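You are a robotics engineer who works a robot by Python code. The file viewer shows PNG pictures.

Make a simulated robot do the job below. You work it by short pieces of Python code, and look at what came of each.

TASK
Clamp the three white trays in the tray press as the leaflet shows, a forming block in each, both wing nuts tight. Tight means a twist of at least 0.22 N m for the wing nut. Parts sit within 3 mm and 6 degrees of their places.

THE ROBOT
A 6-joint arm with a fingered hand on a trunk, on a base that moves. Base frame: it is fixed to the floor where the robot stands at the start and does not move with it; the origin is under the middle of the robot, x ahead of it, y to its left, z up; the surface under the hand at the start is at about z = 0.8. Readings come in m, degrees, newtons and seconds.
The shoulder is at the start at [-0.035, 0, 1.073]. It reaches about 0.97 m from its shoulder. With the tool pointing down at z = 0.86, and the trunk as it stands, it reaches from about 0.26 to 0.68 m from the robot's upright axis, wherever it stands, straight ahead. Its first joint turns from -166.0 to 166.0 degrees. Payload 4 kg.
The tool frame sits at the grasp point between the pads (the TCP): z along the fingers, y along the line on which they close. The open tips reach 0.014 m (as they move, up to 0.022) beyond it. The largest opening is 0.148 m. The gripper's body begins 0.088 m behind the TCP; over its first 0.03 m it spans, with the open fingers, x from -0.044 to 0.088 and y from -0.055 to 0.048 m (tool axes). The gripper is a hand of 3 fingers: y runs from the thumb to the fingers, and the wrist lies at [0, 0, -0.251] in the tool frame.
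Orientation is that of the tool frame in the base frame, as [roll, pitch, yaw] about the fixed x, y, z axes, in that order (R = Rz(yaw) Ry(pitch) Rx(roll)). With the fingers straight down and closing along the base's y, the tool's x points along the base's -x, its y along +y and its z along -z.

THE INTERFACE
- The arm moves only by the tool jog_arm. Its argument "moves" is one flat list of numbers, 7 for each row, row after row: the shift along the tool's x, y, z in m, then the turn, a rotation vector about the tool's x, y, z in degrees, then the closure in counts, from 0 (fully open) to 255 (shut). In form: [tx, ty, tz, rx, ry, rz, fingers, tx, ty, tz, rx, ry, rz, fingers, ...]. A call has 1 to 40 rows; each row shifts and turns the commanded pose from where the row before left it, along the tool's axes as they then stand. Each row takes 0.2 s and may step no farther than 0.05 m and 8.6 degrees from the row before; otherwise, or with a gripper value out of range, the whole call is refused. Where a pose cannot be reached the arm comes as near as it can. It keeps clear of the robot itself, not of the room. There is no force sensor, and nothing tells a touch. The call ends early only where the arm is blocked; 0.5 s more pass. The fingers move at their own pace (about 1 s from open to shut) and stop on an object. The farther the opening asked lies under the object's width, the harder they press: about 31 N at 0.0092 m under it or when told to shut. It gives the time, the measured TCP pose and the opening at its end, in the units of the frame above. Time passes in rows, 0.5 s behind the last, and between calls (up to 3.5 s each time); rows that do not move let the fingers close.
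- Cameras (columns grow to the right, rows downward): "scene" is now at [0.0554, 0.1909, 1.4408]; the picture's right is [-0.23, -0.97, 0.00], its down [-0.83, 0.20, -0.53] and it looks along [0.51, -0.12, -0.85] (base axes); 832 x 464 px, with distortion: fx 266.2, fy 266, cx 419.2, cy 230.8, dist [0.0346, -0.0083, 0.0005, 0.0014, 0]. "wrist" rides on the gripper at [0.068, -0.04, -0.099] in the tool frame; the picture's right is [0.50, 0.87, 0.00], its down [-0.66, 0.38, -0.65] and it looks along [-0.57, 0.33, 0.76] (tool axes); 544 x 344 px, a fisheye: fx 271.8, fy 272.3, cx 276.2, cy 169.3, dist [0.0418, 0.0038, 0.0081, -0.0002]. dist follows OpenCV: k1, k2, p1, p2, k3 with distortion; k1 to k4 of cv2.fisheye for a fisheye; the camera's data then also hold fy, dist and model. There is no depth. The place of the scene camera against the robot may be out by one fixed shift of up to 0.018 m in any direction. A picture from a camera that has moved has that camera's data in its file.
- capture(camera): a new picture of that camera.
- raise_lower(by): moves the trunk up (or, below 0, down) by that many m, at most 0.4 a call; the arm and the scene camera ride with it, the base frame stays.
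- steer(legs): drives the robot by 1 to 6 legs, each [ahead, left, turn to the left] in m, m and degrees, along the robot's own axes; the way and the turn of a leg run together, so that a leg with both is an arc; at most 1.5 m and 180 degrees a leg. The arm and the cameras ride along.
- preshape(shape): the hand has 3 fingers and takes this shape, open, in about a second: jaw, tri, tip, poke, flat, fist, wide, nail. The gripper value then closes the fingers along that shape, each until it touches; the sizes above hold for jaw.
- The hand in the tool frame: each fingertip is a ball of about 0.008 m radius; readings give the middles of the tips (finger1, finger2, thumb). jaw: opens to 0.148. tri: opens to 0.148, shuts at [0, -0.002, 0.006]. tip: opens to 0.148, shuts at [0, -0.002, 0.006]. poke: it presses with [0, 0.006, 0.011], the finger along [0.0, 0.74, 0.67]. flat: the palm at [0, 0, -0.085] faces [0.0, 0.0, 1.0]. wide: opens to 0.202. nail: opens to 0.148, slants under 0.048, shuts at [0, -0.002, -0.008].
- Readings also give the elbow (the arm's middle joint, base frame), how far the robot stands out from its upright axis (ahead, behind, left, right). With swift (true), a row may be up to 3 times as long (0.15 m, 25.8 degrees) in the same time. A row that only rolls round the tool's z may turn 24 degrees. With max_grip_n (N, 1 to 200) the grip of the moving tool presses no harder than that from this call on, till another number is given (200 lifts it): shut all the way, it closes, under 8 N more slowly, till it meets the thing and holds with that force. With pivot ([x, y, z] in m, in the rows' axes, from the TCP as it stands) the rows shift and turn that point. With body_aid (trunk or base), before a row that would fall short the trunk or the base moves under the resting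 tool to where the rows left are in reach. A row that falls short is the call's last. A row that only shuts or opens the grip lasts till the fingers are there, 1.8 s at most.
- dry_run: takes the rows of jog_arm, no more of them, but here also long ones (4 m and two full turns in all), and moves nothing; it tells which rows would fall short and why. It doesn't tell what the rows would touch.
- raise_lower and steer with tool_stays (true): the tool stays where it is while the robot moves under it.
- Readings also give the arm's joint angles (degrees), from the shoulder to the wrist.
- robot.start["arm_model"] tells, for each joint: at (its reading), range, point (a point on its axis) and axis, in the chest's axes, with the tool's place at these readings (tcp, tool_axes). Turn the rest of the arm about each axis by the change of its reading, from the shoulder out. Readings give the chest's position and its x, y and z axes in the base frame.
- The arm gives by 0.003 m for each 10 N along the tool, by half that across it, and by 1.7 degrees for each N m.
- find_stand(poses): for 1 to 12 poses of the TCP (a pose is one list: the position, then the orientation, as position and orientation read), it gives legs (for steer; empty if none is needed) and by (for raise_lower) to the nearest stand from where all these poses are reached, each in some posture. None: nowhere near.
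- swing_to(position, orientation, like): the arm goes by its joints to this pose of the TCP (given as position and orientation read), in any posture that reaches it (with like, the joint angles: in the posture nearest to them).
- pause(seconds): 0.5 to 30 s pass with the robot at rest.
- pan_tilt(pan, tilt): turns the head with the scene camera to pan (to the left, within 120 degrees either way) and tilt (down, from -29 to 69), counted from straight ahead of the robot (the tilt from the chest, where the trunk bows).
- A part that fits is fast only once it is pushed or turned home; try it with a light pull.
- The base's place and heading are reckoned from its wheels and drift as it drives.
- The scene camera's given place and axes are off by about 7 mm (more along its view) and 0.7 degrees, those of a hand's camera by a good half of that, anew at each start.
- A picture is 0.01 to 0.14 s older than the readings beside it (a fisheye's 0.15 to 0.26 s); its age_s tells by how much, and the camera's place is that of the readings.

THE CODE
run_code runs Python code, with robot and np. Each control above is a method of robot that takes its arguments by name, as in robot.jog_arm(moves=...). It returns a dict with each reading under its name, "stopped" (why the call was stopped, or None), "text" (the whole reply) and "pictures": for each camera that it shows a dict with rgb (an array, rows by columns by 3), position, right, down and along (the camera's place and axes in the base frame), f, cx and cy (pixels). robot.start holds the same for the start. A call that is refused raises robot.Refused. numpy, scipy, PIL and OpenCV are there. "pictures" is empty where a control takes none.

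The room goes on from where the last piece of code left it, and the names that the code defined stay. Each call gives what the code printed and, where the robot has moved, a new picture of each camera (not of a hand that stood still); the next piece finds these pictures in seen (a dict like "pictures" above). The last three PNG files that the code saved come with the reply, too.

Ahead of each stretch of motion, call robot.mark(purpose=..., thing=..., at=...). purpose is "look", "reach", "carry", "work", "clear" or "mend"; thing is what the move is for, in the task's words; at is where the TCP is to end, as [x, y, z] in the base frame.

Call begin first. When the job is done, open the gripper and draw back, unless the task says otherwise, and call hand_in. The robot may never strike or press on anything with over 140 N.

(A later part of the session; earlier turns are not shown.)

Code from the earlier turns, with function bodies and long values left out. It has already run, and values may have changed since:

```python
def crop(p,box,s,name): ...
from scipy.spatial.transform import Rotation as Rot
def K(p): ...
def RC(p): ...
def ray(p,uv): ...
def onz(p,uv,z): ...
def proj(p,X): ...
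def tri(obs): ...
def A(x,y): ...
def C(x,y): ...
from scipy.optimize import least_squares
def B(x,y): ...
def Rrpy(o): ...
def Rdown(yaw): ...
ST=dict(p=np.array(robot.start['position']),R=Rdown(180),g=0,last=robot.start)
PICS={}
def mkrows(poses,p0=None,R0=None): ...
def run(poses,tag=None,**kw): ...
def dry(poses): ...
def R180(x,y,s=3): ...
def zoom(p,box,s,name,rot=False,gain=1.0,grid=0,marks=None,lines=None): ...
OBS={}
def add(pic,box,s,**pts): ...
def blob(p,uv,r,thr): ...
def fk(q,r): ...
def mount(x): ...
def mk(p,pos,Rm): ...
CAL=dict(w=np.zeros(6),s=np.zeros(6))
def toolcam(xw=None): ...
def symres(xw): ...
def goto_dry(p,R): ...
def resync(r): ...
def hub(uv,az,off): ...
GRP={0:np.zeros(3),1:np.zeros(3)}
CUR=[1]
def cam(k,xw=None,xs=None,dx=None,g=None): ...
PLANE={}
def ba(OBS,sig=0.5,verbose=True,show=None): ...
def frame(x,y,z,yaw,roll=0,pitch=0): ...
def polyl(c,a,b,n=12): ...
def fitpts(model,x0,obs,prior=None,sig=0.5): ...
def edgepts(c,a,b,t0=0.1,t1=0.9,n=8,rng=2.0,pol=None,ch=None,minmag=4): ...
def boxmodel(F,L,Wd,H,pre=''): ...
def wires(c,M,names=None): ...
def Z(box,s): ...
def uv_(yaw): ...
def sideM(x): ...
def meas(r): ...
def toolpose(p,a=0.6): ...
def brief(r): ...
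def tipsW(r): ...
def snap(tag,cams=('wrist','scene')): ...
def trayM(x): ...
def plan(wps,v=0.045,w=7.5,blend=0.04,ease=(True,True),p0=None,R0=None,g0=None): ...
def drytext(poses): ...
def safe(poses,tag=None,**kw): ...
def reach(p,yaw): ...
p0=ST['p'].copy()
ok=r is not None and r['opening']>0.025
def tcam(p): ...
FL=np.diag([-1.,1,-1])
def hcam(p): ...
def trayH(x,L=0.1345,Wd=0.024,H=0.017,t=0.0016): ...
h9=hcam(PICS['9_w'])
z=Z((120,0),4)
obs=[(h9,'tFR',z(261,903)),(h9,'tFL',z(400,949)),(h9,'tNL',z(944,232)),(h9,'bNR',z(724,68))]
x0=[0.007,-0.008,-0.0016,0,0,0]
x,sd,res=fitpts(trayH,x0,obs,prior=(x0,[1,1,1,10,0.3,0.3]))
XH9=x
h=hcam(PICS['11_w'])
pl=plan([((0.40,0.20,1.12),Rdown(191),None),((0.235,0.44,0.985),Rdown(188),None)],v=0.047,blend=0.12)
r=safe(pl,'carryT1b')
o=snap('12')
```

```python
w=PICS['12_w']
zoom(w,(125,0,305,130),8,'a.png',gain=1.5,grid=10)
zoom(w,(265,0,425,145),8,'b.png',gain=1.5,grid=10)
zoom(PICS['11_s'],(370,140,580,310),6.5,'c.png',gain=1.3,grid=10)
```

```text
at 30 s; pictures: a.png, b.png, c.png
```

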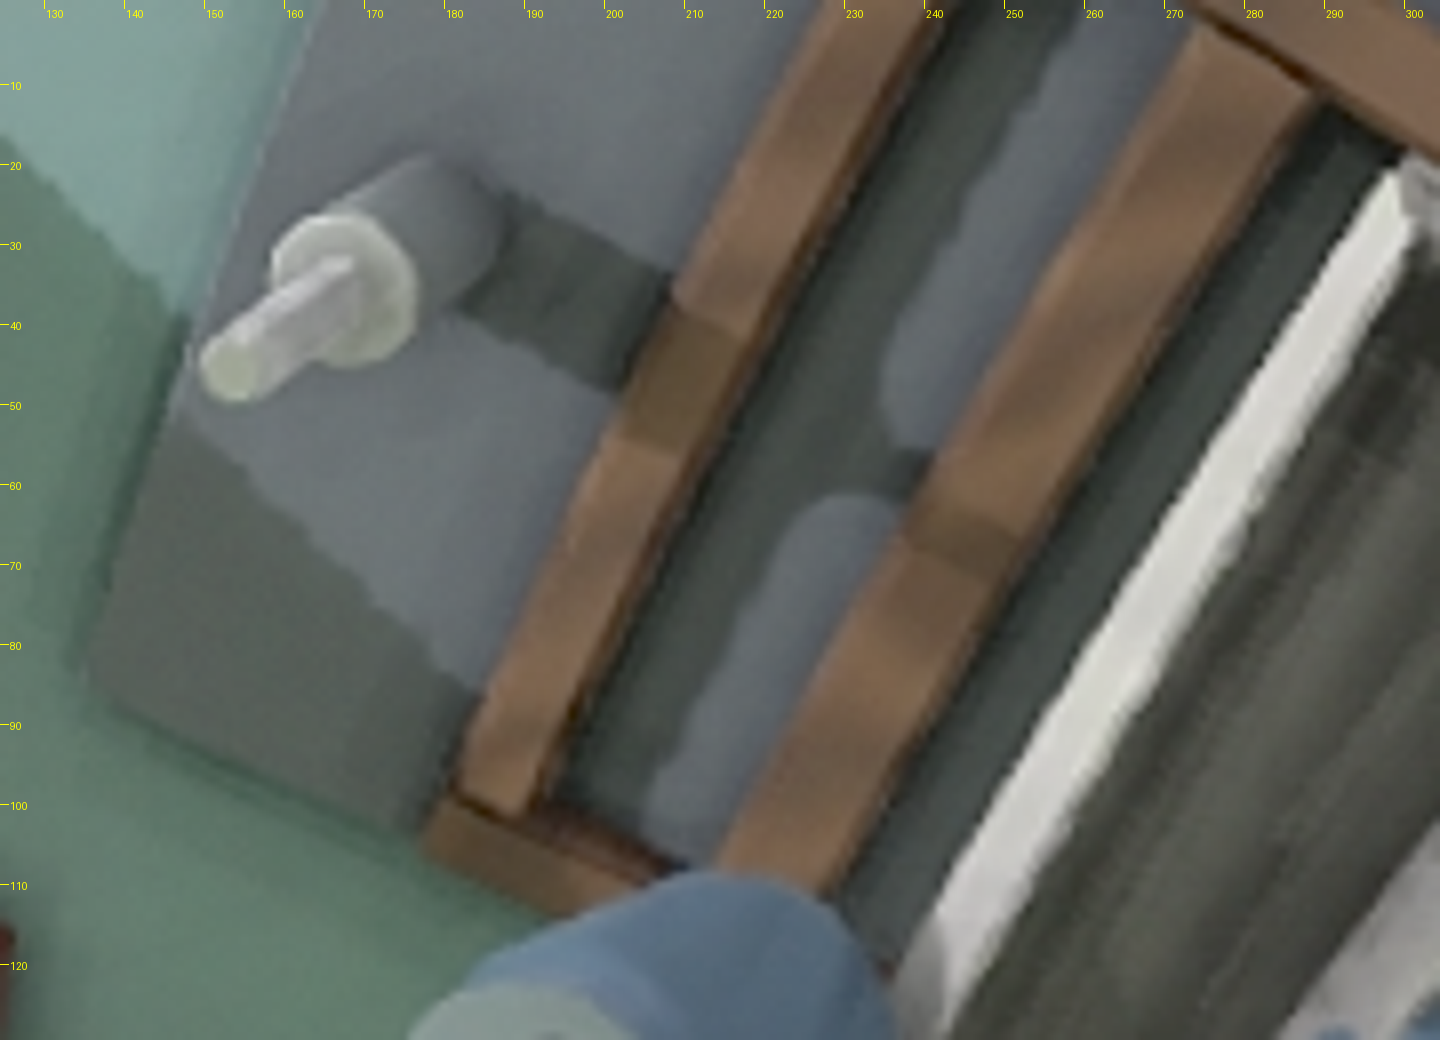

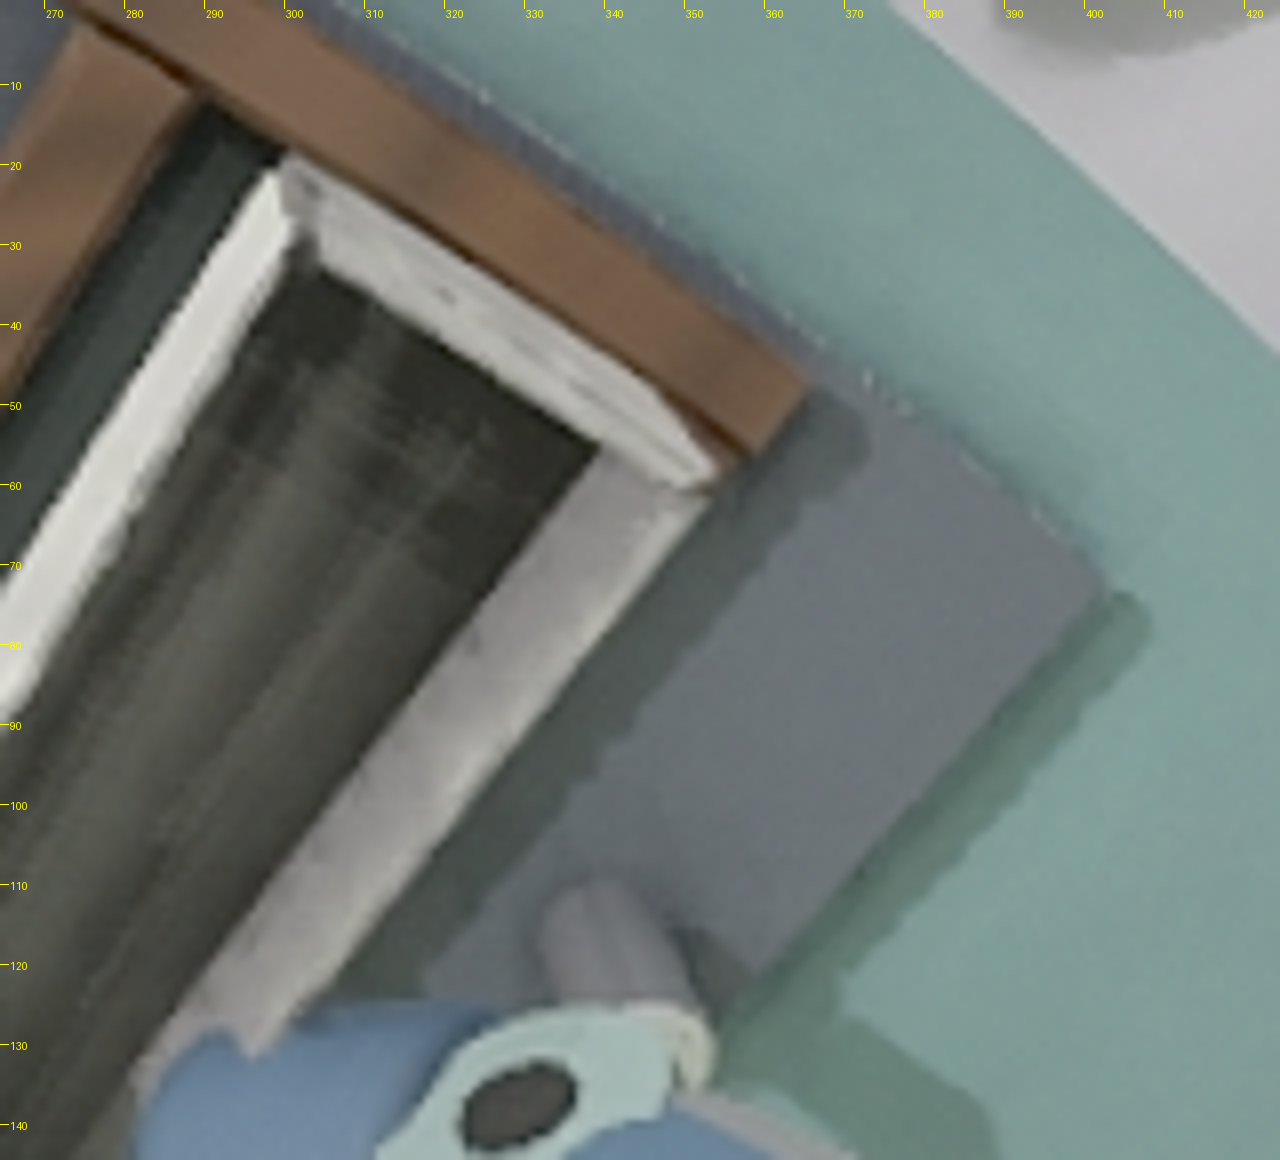

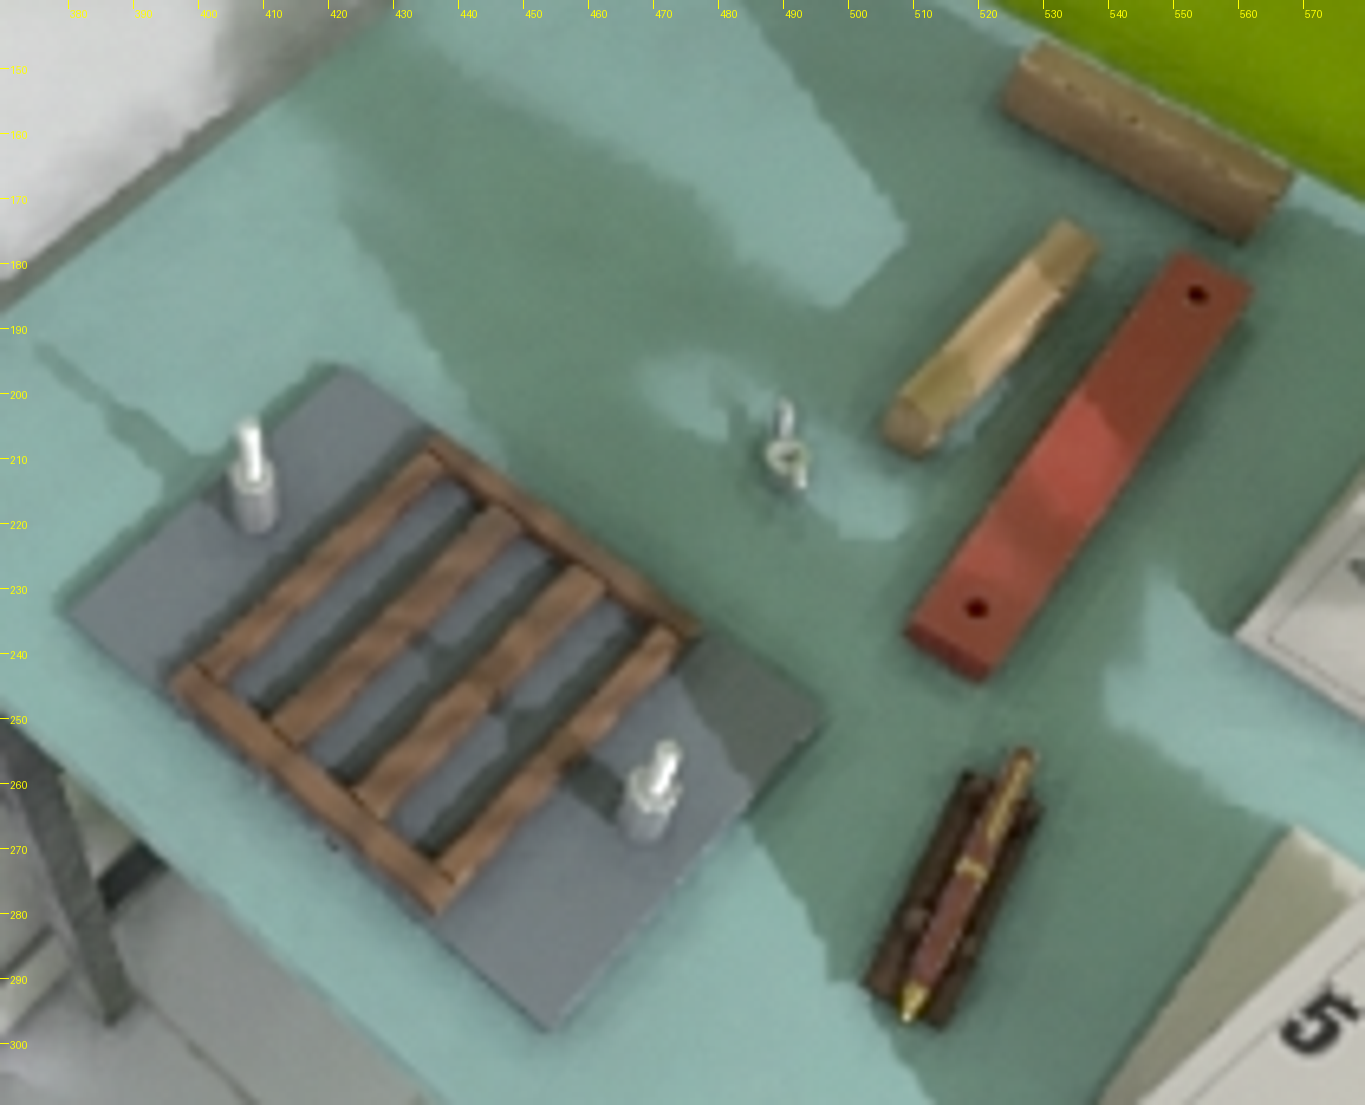

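```python
for k in PICS: PICS[k].setdefault('hdg',24.7 if PICS[k].get('grp')==2 else 0.)
HDG=[24.7]
def _cam0(k,xw=None,xs=None,dx=None):
    p=PICS[k] if isinstance(k,str) else k
    if dx is None: dx=p.get('dx')
    if p['model']=='fisheye':
        mp,mR=mount(CAL['w'] if xw is None else xw);tp,tR=toolpose(p)
        if dx is not None: tp=tp+dx[:3];tR=Rot.from_rotvec(dx[3:])*tR
        return mk(p,tp+tR.apply(mp),tR.as_matrix()@mR)
    x=CAL['s'] if xs is None else xs;Rm=RC(p)@Rot.from_rotvec(x[3:6]).as_matrix();pos=p['position']+Rot.from_euler('z',p.get('hdg',HDG[0]),degrees=True).apply(x[:3])
    if dx is not None: pos=pos+dx[:3];Rm=Rot.from_rotvec(dx[3:]).as_matrix()@Rm
    return mk(p,pos,Rm)
for k in ('11_w','12_w'): PICS[k]['cmd']=(PICS[k]['cmd'][0]+np.array([-0.0006,-0.0003,-0.0003]),PICS[k]['cmd'][1])
ST['p']=ST['p']+np.array([-0.0007,-0.0003,-0.0004])
add('12_w',(125,0),8,sR=(232,368),pFR=(88,690),fFR=(422,850),svR=(345,290))
add('12_w',(265,0),8,pNL=(1107,578),fNL=(812,385))
add('12_w',(0,0),3,hN=(325,389),band=(238,141),l2BL=(183,410),tNL=(1450,326))
add('11_s',(370,140),6.5,hF=(1197,294),hN=(977,608),nut1=(788,457),sR=(668,750),sL=(249,428),band=(969,869),pFR=(826,714),pNR=(548,1032),pFL=(333,364),pNL=(57,610),l2BL=(1235,636),fFR=(703,629),fNL=(170,686),svR=(654,790))
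add('0_w',(235,10),5,fFR=(610,572),svR=(684,366));add('0_w',(0,0),2.5,tNL=(1325,268))
add('3_s',(305,125),6,fFR=(641,665),svR=(657,827));add('0_s',(200,160),5.5,fFR=(580,677),svR=(670,801))
add('11_w',(150,0),4.5,nut2=(262,285),st1=(434,117),l1TR=(430,263),liFR=(195,63),liFL=(246,96),l2BR=(467,332),b3bl=(146,343),l2TR=(57,1152),t3FL=(88,208))
for n in ('fFR','fNL'): PLANE[n]='rib'
PLANE['tNL']='table'
for k in ('10_w',): PICS[k]['grp']=1
OBS['cuB'].pop('7_w')
LM=ba(OBS,show=['sR','sL','svR','pFR','pFL','pNR','pNL','fFR','fNL','hN','hF','nut1','nut2','b1br','tNL'])
```

```text
wrist mm [ 2.1127  2.8802 -1.9934] +- [1.3139 0.7621 3.8985] deg [-0.2973  0.1438 -0.1495] +- [0.1207 0.1263 0.0893]
scene mm [  0.0504  -6.7854 -16.7984] +- [2.4659 2.0929 4.3798] deg [-0.3044  0.1822  0.2317] grp {0: array([-0.0017,  0.0023, -0.0068]), 1: array([ 0.0001,  0.001 , -0.0065]), 2: array([0., 0., 0.])}
sym [ 0.3  0.1  0.3 -0.2  0.1  0.  -0.6]
0_s rms 0.28 {} [-0.3 -0.4  0.4] [-0.06  0.02 -0.01]
0_w rms 0.63 {'sR': [2.6, 1.1]} [0.3 0.1 0.3] [ 0.1   0.   -0.14]
11_s rms 0.46 {'pFL': [1.4, 0.4]} [-0.2  2.4 -3.8] [0.04 0.09 0.09]
11_w rms 0.45 {} [ 0.2  0.4 -0. ] [ 0.25 -0.05  0.07]
12_w rms 0.66 {'sR': [-1.8, -0.5], 'l2BL': [1.3, 1.1]} [-0.4 -0.6  0.1] [-0.02  0.03  0.06]
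2_s rms 0.28 {} [-2.4 -1.7  2.5] [-0.04 -0.04 -0.06]
2_w rms 0.45 {} [-0.4  0.1 -0.1] [0.03 0.15 0.24]
3_s rms 0.45 {'pFR': [-0.5, -1.3], 'pNL': [-0.5, -2.2]} [ 1.9  0.1 -0.4] [-0.06  0.04 -0.07]
3_w rms 0.31 {} [ 0.1 -0.2 -0. ] [-0.04  0.02 -0.1 ]
4_w rms 0.29 {} [ 0.3 -0.2  0. ] [-0.04 -0.13 -0.05]
5_w rms 0.48 {'pn': [1.7, 0.6]} [-0.1  0.   0.4] [0.03 0.02 0.03]
6_w rms 0.44 {'l1BR': [1.3, -0.1]} [-0.2 -0.1 -0.1] [-0.05 -0.07 -0.  ]
7_w rms 0.26 {} [-0.   0.2 -0.3] [-0.01  0.08 -0.07]
hF [0.6239 0.3639 0.823 ] [2.9 1.7 4.4]
hN [0.4279 0.3249 0.823 ] [2.  1.5 4.4]
nut1 [0.4274 0.4213 0.8216] [3.  2.4 5.7]
sR [0.2635 0.3477 0.8875] [2.  1.6 5.8]
sL [0.2383 0.5399 0.8879] [2.2 3.1 5.9]
pFR [0.3518 0.3347 0.8156] [1.7 1.5 4.4]
pNR [0.1853 0.3141 0.8155] [1.4 1.6 4.4]
pFL [0.3211 0.5807 0.8146] [2.2 2.5 4.6]
pNL [0.1561 0.5586 0.8165] [1.5 2.1 4.5]
b1br [0.4793 0.3904 0.8054] [1.7 1.7 4. ]
nut2 [ 0.5921 -0.2289  0.8143] [1.6 1.7 4.1]
fFR [0.3394 0.389  0.8255] [1.8 1.5 4.5]
svR [0.2659 0.3484 0.8498] [1.4 1.4 4.3]
fNL [0.1675 0.5034 0.8254] [1.4 1.8 4.5]
tNL [0.1006 0.6942 0.8053] [1.7 2.5 4. ]
at 30 s; pictures: none, as the robot has not moved
```

```python
import inspect
GPR=np.array([0.01,0.01,0.02])
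def ba(OBS,sig=0.5,verbose=True,show=None,nfev=40):
    from scipy.sparse import lil_matrix
    names=[n for n in OBS if len(OBS[n])>1];pics=sorted({k for n in names for k in OBS[n]})
    X0=np.array([tri([(cam(k),uv) for k,uv in OBS[n].items()])[0] for n in names])
    idx={k:[(i,OBS[n][k]) for i,n in enumerate(names) if k in OBS[n]] for k in pics}
    npic=len(pics);gs=[g for g in GRP if g!=CUR[0]];o1=12+6*npic;o2=o1+3*len(gs)
    sets={}
    for i,n in enumerate(names):
        if n in PLANE: sets.setdefault(PLANE[n],[]).append(i)
    cache={}
    def f(x,full=False):
        xw=x[:6];xs=x[6:12];D=x[12:o1].reshape(-1,6);G=dict(zip(gs,x[o1:o2].reshape(-1,3)));G[CUR[0]]=np.zeros(3);X=x[o2:].reshape(-1,3);res=[];per={}
        for j,k in enumerate(pics):
            g=G[PICS[k].get('grp',CUR[0])];ii=[i for i,_ in idx[k]];key=(k,x[:12].tobytes(),D[j].tobytes(),g.tobytes(),X[ii].tobytes())
            if key not in cache:
                c=cam(k,xw,xs,D[j],g);cache[key]=proj(c,X[ii]).reshape(-1,2)-np.array([u for _,u in idx[k]])
            e=cache[key];res.append(e.ravel()/sig)
            if full: per[k]=dict(zip([names[i] for i in ii],e))
            if k.endswith('w'): res+=[D[j,:3]/0.0005,D[j,3:]/np.radians(0.12)]
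            else: res+=[D[j,:3]/0.002,D[j,3:]/np.radians(0.2)]
        for g in gs: res.append(G[g]/GPR)
        for ii in sets.values(): res.append((X[ii,2]-X[ii,2].mean())/0.0004)
        key=xw.tobytes()
        if key not in cache: cache[key]=np.array(symres(xw))
        res+=[xw[:3]/np.array([0.003,0.003,0.0005]),xw[3:]/np.radians(0.4),xs[:3]/0.012,xs[3:]/np.radians(0.6),cache[key]]
        return per if full else np.concatenate(res)
    x0=np.r_[CAL['w'],CAL['s'],np.ravel([PICS[k].get('dx',np.zeros(6)) for k in pics]),np.ravel([GRP[g] for g in gs]),X0.ravel()]
    s=least_squares(f,x0,x_scale=0.001,max_nfev=8);cache.clear()
    s=least_squares(f,s.x,loss='soft_l1',f_scale=2.0,x_scale=0.001,max_nfev=nfev)
    x=s.x;cov=np.linalg.inv(s.jac.T@s.jac);sd=np.sqrt(np.diag(cov))
    CAL['w']=x[:6];CAL['s']=x[6:12]
    for j,k in enumerate(pics): PICS[k]['dx']=x[12+6*j:18+6*j]
    for j,g in enumerate(gs): GRP[g]=x[o1+3*j:o1+3*j+3]
    print('cost',round(s.cost,1),'wrist mm',x[:3]*1000,'+-',sd[:3]*1000,'deg',np.degrees(x[3:6]),'+-',np.degrees(sd[3:6]))
    print('scene mm',x[6:9]*1000,'+-',sd[6:9]*1000,'deg',np.degrees(x[9:12]),'grp',GRP)
    per=f(x,True);print('sym',np.round(symres(x[:6]),1))
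    for k in pics:
        e=np.array(list(per[k].values()));print(k,'rms',np.sqrt((e**2).mean()).round(2),{n:np.round(v,1).tolist() for n,v in per[k].items() if np.abs(v).max()>1.1},np.round(PICS[k]['dx'][:3]*1000,1),np.round(np.degrees(PICS[k]['dx'][3:]),2))
    X=dict(zip(names,x[o2:].reshape(-1,3)));SD=dict(zip(names,sd[o2:].reshape(-1,3)))
    for n in names:
        if verbose and (show is None or n in show): print(n,X[n],np.round(SD[n]*1000,1))
    return X
LM=ba(OBS,show=['sR','sL','svR','pFR','pFL','pNR','pNL','fFR','fNL','hN','hF','nut1','nut2','b1br','tNL'])
```

```text
cost 111.8 wrist mm [ 2.1101  2.8205 -0.0166] +- [1.2502 0.7399 0.4998] deg [-0.2815  0.1524 -0.1854] +- [0.1103 0.1081 0.0837]
scene mm [ -0.8044  -9.1569 -16.2185] +- [2.2303 1.9167 1.7463] deg [-0.3498  0.0023  0.2375] grp {0: array([-0.0013,  0.0012, -0.0105]), 1: array([ 0.0005,  0.0006, -0.011 ]), 2: array([0., 0., 0.])}
sym [ 0.2  0.   0.1 -0.1  0.1  0.1 -0.6]
0_s rms 0.31 {} [-0.5 -1.5  0.3] [-0.    0.05  0.06]
0_w rms 0.37 {'tNL': [1.1, -0.4]} [ 0.5 -0.1  0.4] [ 0.1  -0.04 -0.06]
11_s rms 0.46 {'pFL': [1.5, 0.2]} [-0.3  2.  -1.9] [0.06 0.07 0.01]
11_w rms 0.45 {'b3bl': [0.5, -1.3]} [ 0.1 -0.1 -0. ] [-0.04  0.   -0.  ]
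12_w rms 0.34 {} [-0.1  0.  -0.3] [-0.05 -0.04  0.02]
2_s rms 0.26 {} [-2.1 -1.6  1.4] [-0.06  0.01 -0.03]
2_w rms 0.41 {} [-0.5  0.3 -0.2] [0.11 0.1  0.2 ]
3_s rms 0.39 {'pFR': [-0.4, -1.3], 'pNL': [-0.7, -1.7]} [ 2.1  0.9 -0.3] [-0.02  0.01 -0.07]
3_w rms 0.31 {} [ 0. -0.  0.] [ 0.03  0.02 -0.1 ]
4_w rms 0.29 {} [ 0.4 -0.2  0.1] [-0.03 -0.15 -0.03]
5_w rms 0.46 {'pn': [1.5, 0.5], 'cuD': [0.1, -1.1]} [-0.1 -0.   0.5] [0.04 0.02 0.06]
6_w rms 0.36 {} [-0.3 -0.  -0.1] [-0.06 -0.1  -0.  ]
7_w rms 0.26 {} [-0.   0.3 -0.3] [-0.02  0.08 -0.07]
hF [0.6311 0.3634 0.8162] [2.4 1.5 1.8]
hN [0.4326 0.3241 0.8163] [1.7 1.3 1.7]
nut1 [0.4334 0.4226 0.8129] [2.8 2.2 4. ]
sR [0.2681 0.3477 0.8758] [1.2 1.2 1.5]
sL [0.2435 0.5464 0.8759] [1.5 1.6 1.6]
pFR [0.3555 0.334  0.8087] [1.5 1.3 1.7]
pNR [0.1868 0.3135 0.8087] [1.3 1.4 1.7]
pFL [0.3247 0.5838 0.8086] [1.7 1.9 1.7]
pNL [0.1568 0.5619 0.8087] [1.3 1.7 1.7]
b1br [0.4812 0.3885 0.8033] [1.5 1.5 1. ]
nut2 [ 0.5917 -0.2315  0.8122] [1.5 1.3 1.1]
fFR [0.3431 0.3893 0.8184] [1.5 1.3 1.9]
svR [0.2682 0.348  0.8435] [1.3 1.2 1.6]
fNL [0.1681 0.5057 0.8184] [1.3 1.5 2. ]
tNL [0.1018 0.6935 0.8033] [1.6 2.4 1. ]
at 30 s; pictures: none, as the robot has not moved
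```

```python
PN=['cx','cy','yaw','zp','hr','ws','pitch','Ls','wo','we','Lu','Lv','hs','zs','zv']
def pressM(x):
    cx,cy,yaw,zp,hr,ws,pit,Ls,wo,we,Lu,Lv,hs,zs,zv=x[:15];F=frame(cx,cy,0,yaw);M={};zt=zp+hr;Wo=pit+ws/2+wo;Lo=Ls/2+we
    for i,n in ((-1,'R'),(0,'M'),(1,'L')):
        for s,sn in ((-1,'r'),(1,'l')):
            v=i*pit+s*ws/2
            M['t'+n+sn]=(F([-Ls/2,v,zt]),F([Ls/2,v,zt]));M['b'+n+sn]=(F([-Ls/2,v,zp]),F([Ls/2,v,zp]))
            M['c'+n+sn+'N']=F([-Ls/2,v,zt]);M['c'+n+sn+'F']=F([Ls/2,v,zt])
        for s,sn in ((-1,'N'),(1,'F')):
            M['t'+n+sn]=(F([s*Ls/2,i*pit-ws/2,zt]),F([s*Ls/2,i*pit+ws/2,zt]));M['b'+n+sn]=(F([s*Ls/2,i*pit-ws/2,zp]),F([s*Ls/2,i*pit+ws/2,zp]))
    for s,sn in ((-1,'R'),(1,'L')):
        M['o'+sn]=(F([-Lo,s*Wo,zt]),F([Lo,s*Wo,zt]));M['ob'+sn]=(F([-Lo,s*Wo,zp]),F([Lo,s*Wo,zp]));M['s'+sn]=F([0,s*hs,zs]);M['sv'+sn]=F([0,s*hs,zv]);M['p'+sn]=(F([-Lu/2,s*Lv/2,zp]),F([Lu/2,s*Lv/2,zp]))
        for t,tn in ((-1,'N'),(1,'F')): M['f'+tn+sn]=F([t*Lo,s*Wo,zt]);M['p'+tn+sn]=F([t*Lu/2,s*Lv/2,zp])
    for t,tn in ((-1,'N'),(1,'F')):
        M['o'+tn]=(F([t*Lo,-Wo,zt]),F([t*Lo,Wo,zt]));M['ob'+tn]=(F([t*Lo,-Wo,zp]),F([t*Lo,Wo,zp]));M['i'+tn]=(F([t*Ls/2,-Wo,zt]),F([t*Ls/2,Wo,zt]));M['p'+tn]=(F([t*Lu/2,-Lv/2,zp]),F([t*Lu/2,Lv/2,zp]))
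    return M
POBS=[]
for n in ('sR','sL','svR','pFR','pFL','pNR','pNL','fFR','fNL'):
    POBS+=[(k,n,uv) for k,uv in OBS[n].items()]
za=Z((125,0),8);zb=Z((265,0),8);zc=Z((235,10),5)
POBS+=[('12_w','oR',za(*u)) for u in ((812,8),(672,292),(602,440),(460,785))]
POBS+=[('12_w','tRr',za(*u)) for u in ((935,5),(745,335),(678,465),(520,812))]
POBS+=[('12_w','bRr',za(*u)) for u in ((962,8),(770,335),(548,780))]
POBS+=[('12_w','tRl',za(*u)) for u in ((1195,30),(905,525),(715,862))]
POBS+=[('12_w','tMr',za(*u)) for u in ((1305,95),(1020,545),(822,885))]
POBS+=[('12_w','iN',zb(*u)) for u in ((90,18),(205,92),(755,452))]
POBS+=[('12_w','oN',zb(*u)) for u in ((290,8),(560,192))]
POBS+=[('12_w','iF',za(*u)) for u in ((460,798),(640,875))]+[('12_w','bRF',za(600,828)),('12_w','oF',za(565,915))]
POBS+=[('0_w','cRrN',zc(895,210)),('0_w','cRrF',zc(660,564)),('0_w','cMrF',zc(752,606)),('0_w','cLrF',zc(848,650))]
zs_=Z((370,140),6.5)
XP0=np.array([0.2558,0.447,7.1,0.8087,0.0097,0.027,0.0425,0.138,0.012,0.012,0.17,0.25,0.1,0.876,0.8435])
x,sd,res=fitpts(pressM,XP0,[(cam(k),n,u) for k,n,u in POBS],prior=(XP0,[1,1,10,0.001,1,1,1,1,1,1,1,1,1,1,1]));XP=x
for n,a,b in zip(PN,x,sd): print(n,round(a,4),round(b,4),end=' | ')
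print(res.round(1))
c=cam('12_w')
TOP=['t'+a+b for a in 'RML' for b in 'rl']+['oR','oL','oN','oF','iN','iF','pR','pL','pN','pF']
zoom(c,(125,0,425,145),5,'a.png',gain=1.5,grid=10,lines=wires(c,pressM(x),TOP))
c=cam('0_w');zoom(c,(315,10,495,170),7,'b.png',gain=1.5,grid=10,lines=wires(c,pressM(x),TOP))
h=hcam(PICS['12_w']);zoom(h,(170,130,290,250),9,'c.png',gain=1.3,grid=10)
```

```text
cx 0.2558 0.0002 | cy 0.4472 0.0003 | yaw 7.0068 0.0929 | zp 0.8101 0.0008 | hr 0.0085 0.0008 | ws 0.0278 0.0005 | pitch 0.0429 0.0004 | Ls 0.1368 0.0007 | wo 0.0114 0.0005 | we 0.0119 0.0005 | Lu 0.1691 0.0007 | Lv 0.2497 0.0007 | hs 0.1001 0.0003 | zs 0.8758 0.0008 | zv 0.8439 0.0009 | [ 0.3  0.1  0.   0.3  0.3  0.4  0.3  0.  -0.   0.1 -0.2 -0.4 -0.   0.3
 -0.4  0.  -0.3 -0.2 -0.2 -0.4 -0.1 -0.1  0.1 -0.1  0.   0.5  0.3  0.
 -0.4 -0.2 -0.4 -1.4 -0.5  0.2 -0.6 -0.8 -0.6 -0.   0.2  0.2  0.7  0.
  2.   0.4  0.3 -0.5  0.5 -0.1  0.1  0.4  0.1  0.1  0.4  0.2 -0.6 -1.7
  0.2 -0.2  1.1  0.9 -0.1 -0.1 -0.3 -0.8 -0.2  1.3  0.5 -0.2  0.1 -0.5
 -0.3 -0.7 -0.1 -0.3  0.6 -0.  -0.1 -1.4 -0.3  1.   1.1  0.5 -2.8 -1.3
 -0.6  0.5  0.   0.8  0.9  1.2  1.2  0.3  0.8 -0.3 -0.9 -0.5  1.1  0.2
  1.  -0.2 -0.  -1.3 -0.7 -0.3  0.9  0.4 -0.2  0.2  0.   0.  -0.   0.7
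 -0.   0.   0.  -0.  -0.  -0.  -0.  -0.   0.  -0.   0. ]
at 30 s; pictures: a.png, b.png, c.png
```

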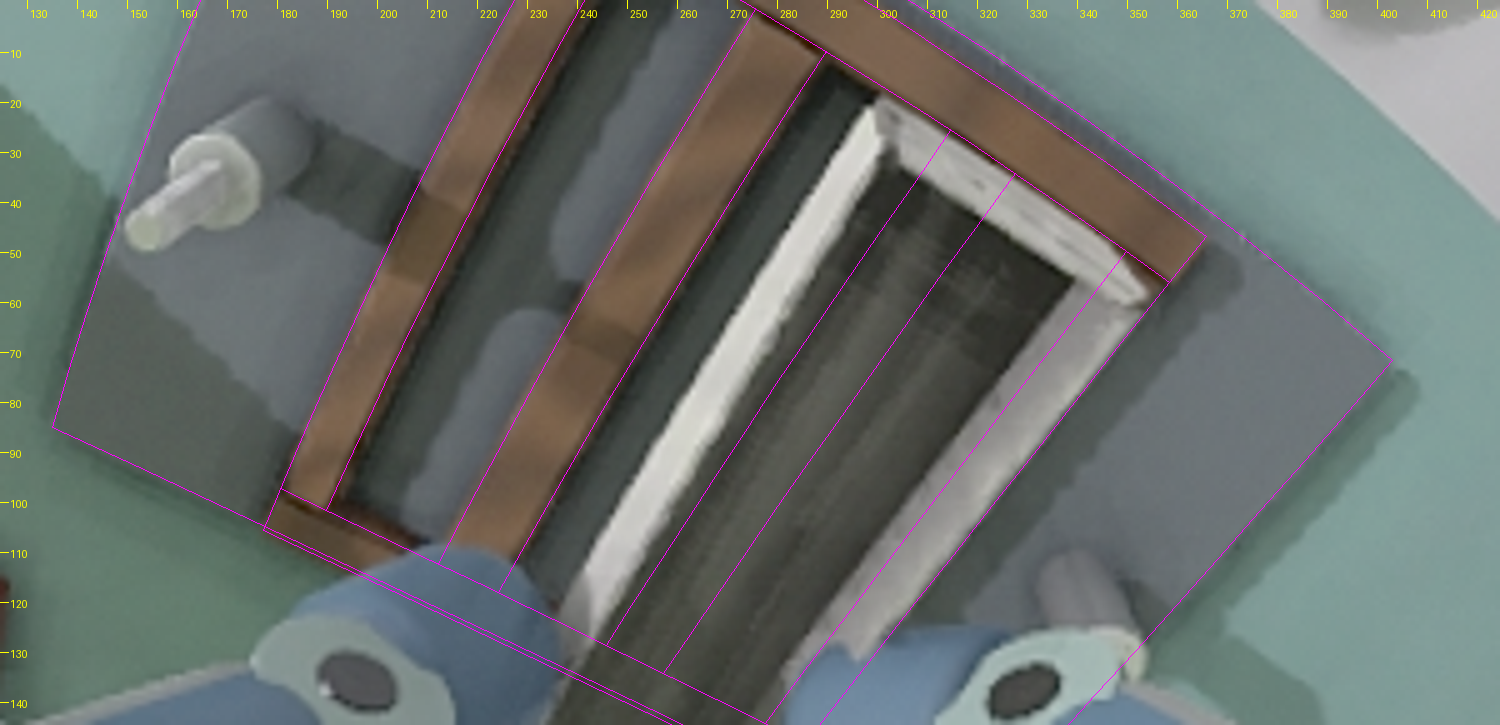

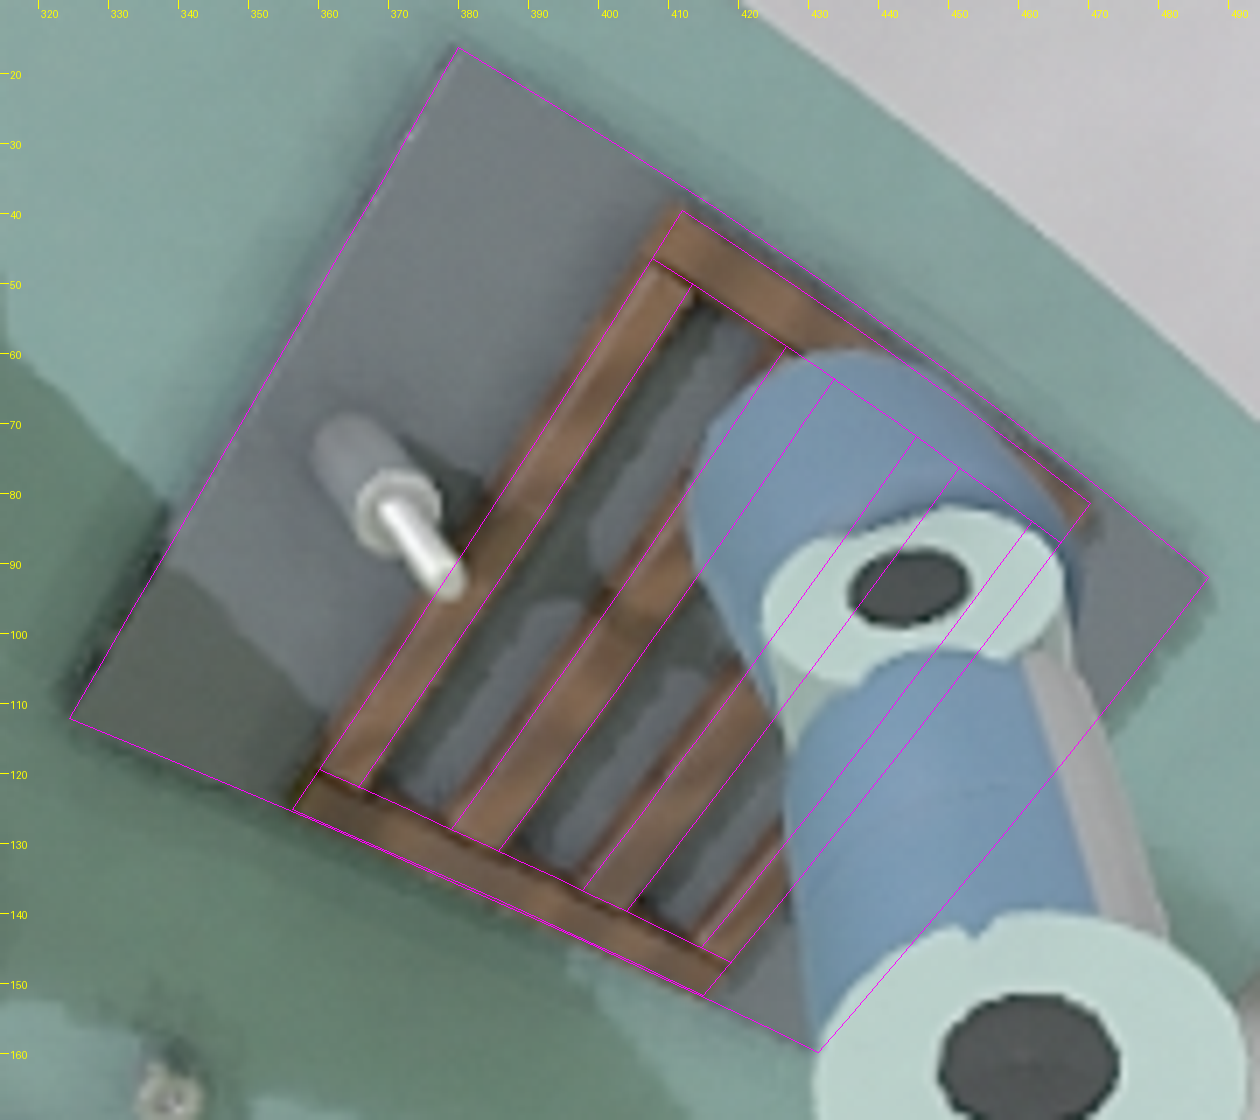

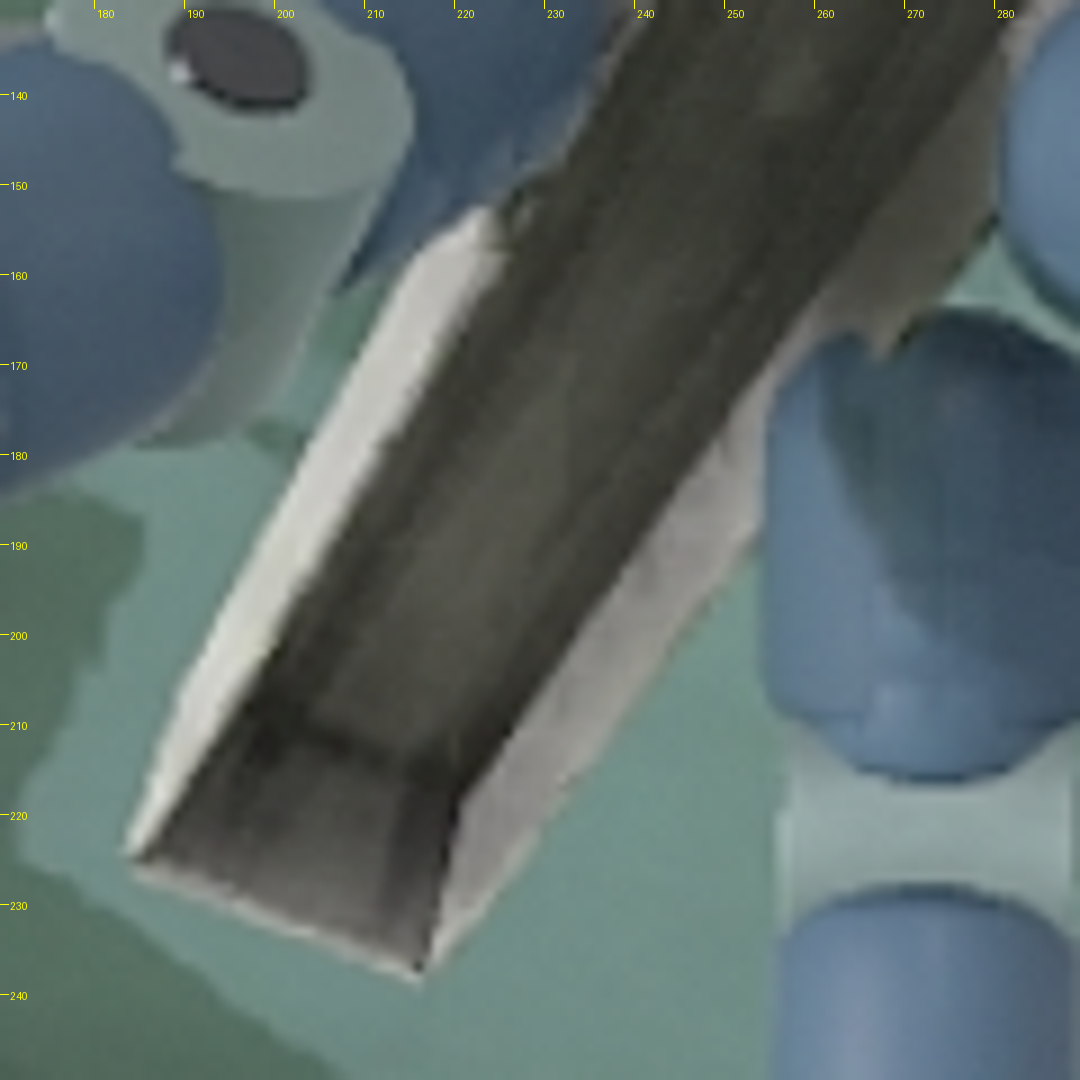

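```python
h=hcam(PICS['12_w']);z1=Z((170,130),9);z2=Z((265,0),8)
obs=[(h,'tFR',z1(122,868)),(h,'tFL',z1(424,987)),(h,'bFR',z1(183,690)),(h,'tNL',z2(722,478)),(h,'bNR',z2(283,152)),(h,'bNL',z2(650,388))]
def fitH(h,x0,obs=(),edges=(('bR',0.05,0.3),('bR',0.7,0.95),('tL',0.03,0.25),('tL',0.65,0.97),('tF',0.15,0.85),('bN',0.15,0.85)),model=trayH,rng=2):
    pr=(np.array(x0),[0.005,0.005,0.003,5,5,5]);x=np.array(x0,float)
    if len(obs): x,sd,res=fitpts(model,x,list(obs),prior=pr)
    for it in range(3):
        M=model(x);ob=list(obs)
        for n,a,b in edges: ob+=[(h,n,u) for u in edgepts(h,*M[n],t0=a,t1=b,n=4,rng=rng)]
        x,sd,res=fitpts(model,x,ob,prior=pr)
    print('inhand',x,sd,'rms',np.sqrt((res[:-6]**2).mean()).round(2),len(res));return x
XH=fitH(h,XH9,obs)
zoom(h,(170,0,380,250),4.5,'a.png',gain=1.2,grid=10,lines=wires(h,trayH(XH),['tR','tL','tN','tF','bR','bN']))
```

```text
inhand [ 0.0076 -0.0078 -0.0027 -0.4737  1.9399 -0.1591] [0.0001 0.0003 0.0004 0.1331 0.7565 0.3465] rms 0.54 41
at 30 s; pictures: a.png
```

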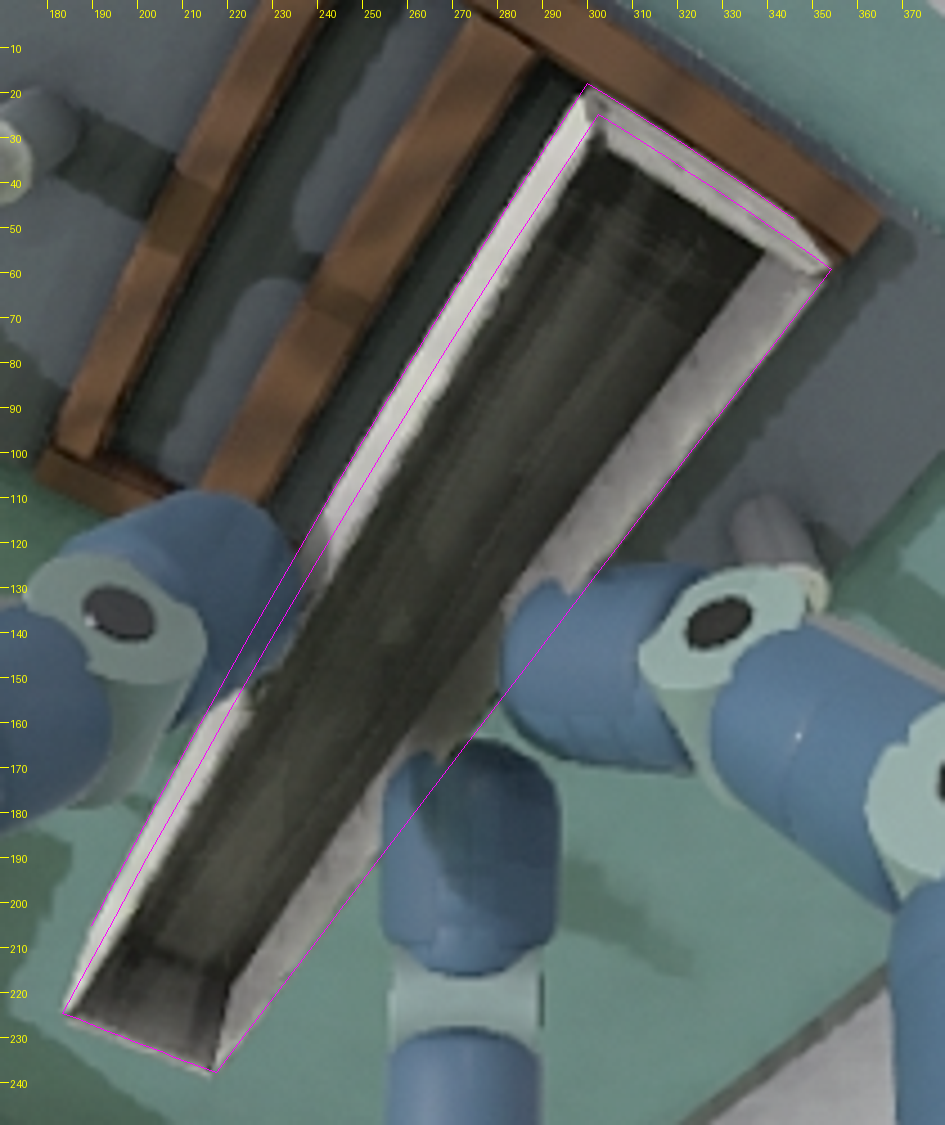

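```python
def slotc(i,XP=None):
    XP=globals()['XP'] if XP is None else XP
    return frame(XP[0],XP[1],0,XP[2])([0,i*XP[6],0])
def tcp_for(XH,H,tgt,yaw,level=0.0):
    """TCP pose that puts the held box's bottom centre at tgt, its long axis at yaw"""
    Ro=Rot.from_euler('xyz',[XH[4],XH[5],XH[3]],degrees=True);b=np.array(XH[:3])+Ro.apply([0,0,-H])
    Rl=Rot.from_euler('xyz',[XH[4]*level,XH[5]*level,XH[3]],degrees=True)
    Rh=Rot.from_euler('z',yaw,degrees=True)*Rl.inv()
    return np.array(tgt)-Rh.apply(b), Rh*Rot.from_matrix(FL)
s=slotc(1);P,Rg=tcp_for(XH,0.017,s+[0,0,0.8255],XP[2]);print(P,Rg.as_euler('xyz',degrees=True))
robot.mark(purpose='carry',thing='white tray',at=[float(P[0]),float(P[1]),0.833])
pl=plan([(P+[0,0,0.055],Rg,None,0.035),(P+[0,0,0.012],None,None,0.025),(P,None,None,0.008)],blend=0.025)
r=safe(pl,'hoverT1');o=snap('13')
c=cam('13_w');zoom(c,(100,0,440,280),4.3,'a.png',gain=1.5,grid=10,lines=wires(c,pressM(XP),TOP));zoom(c,(100,0,440,280),4.3,'b.png',gain=1.5,grid=10)
```

```text
[0.242  0.4959 0.8452] [ 180.        0.     -172.5195]
t 32.1 stop None pos [0.2431 0.4963 0.8441] ori [-179.9   -0.1 -172.4] open 0.0272 q [-44.5, 36.1, 0.0, 93.5, -9.8, 43.9, -21.6]
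   err mm [ 1.1  0.4 -1.1] deg [-0.1  0.1  0.1] tips [[0.0108, 0.0089, 0.0044], [-0.0106, 0.0079, 0.0041], [-0.0007, -0.0261, 0.0057]] chest [0.0157, -0.0265, 1.0781]
at 32 s; pictures: scene, wrist, a.png, b.png
```

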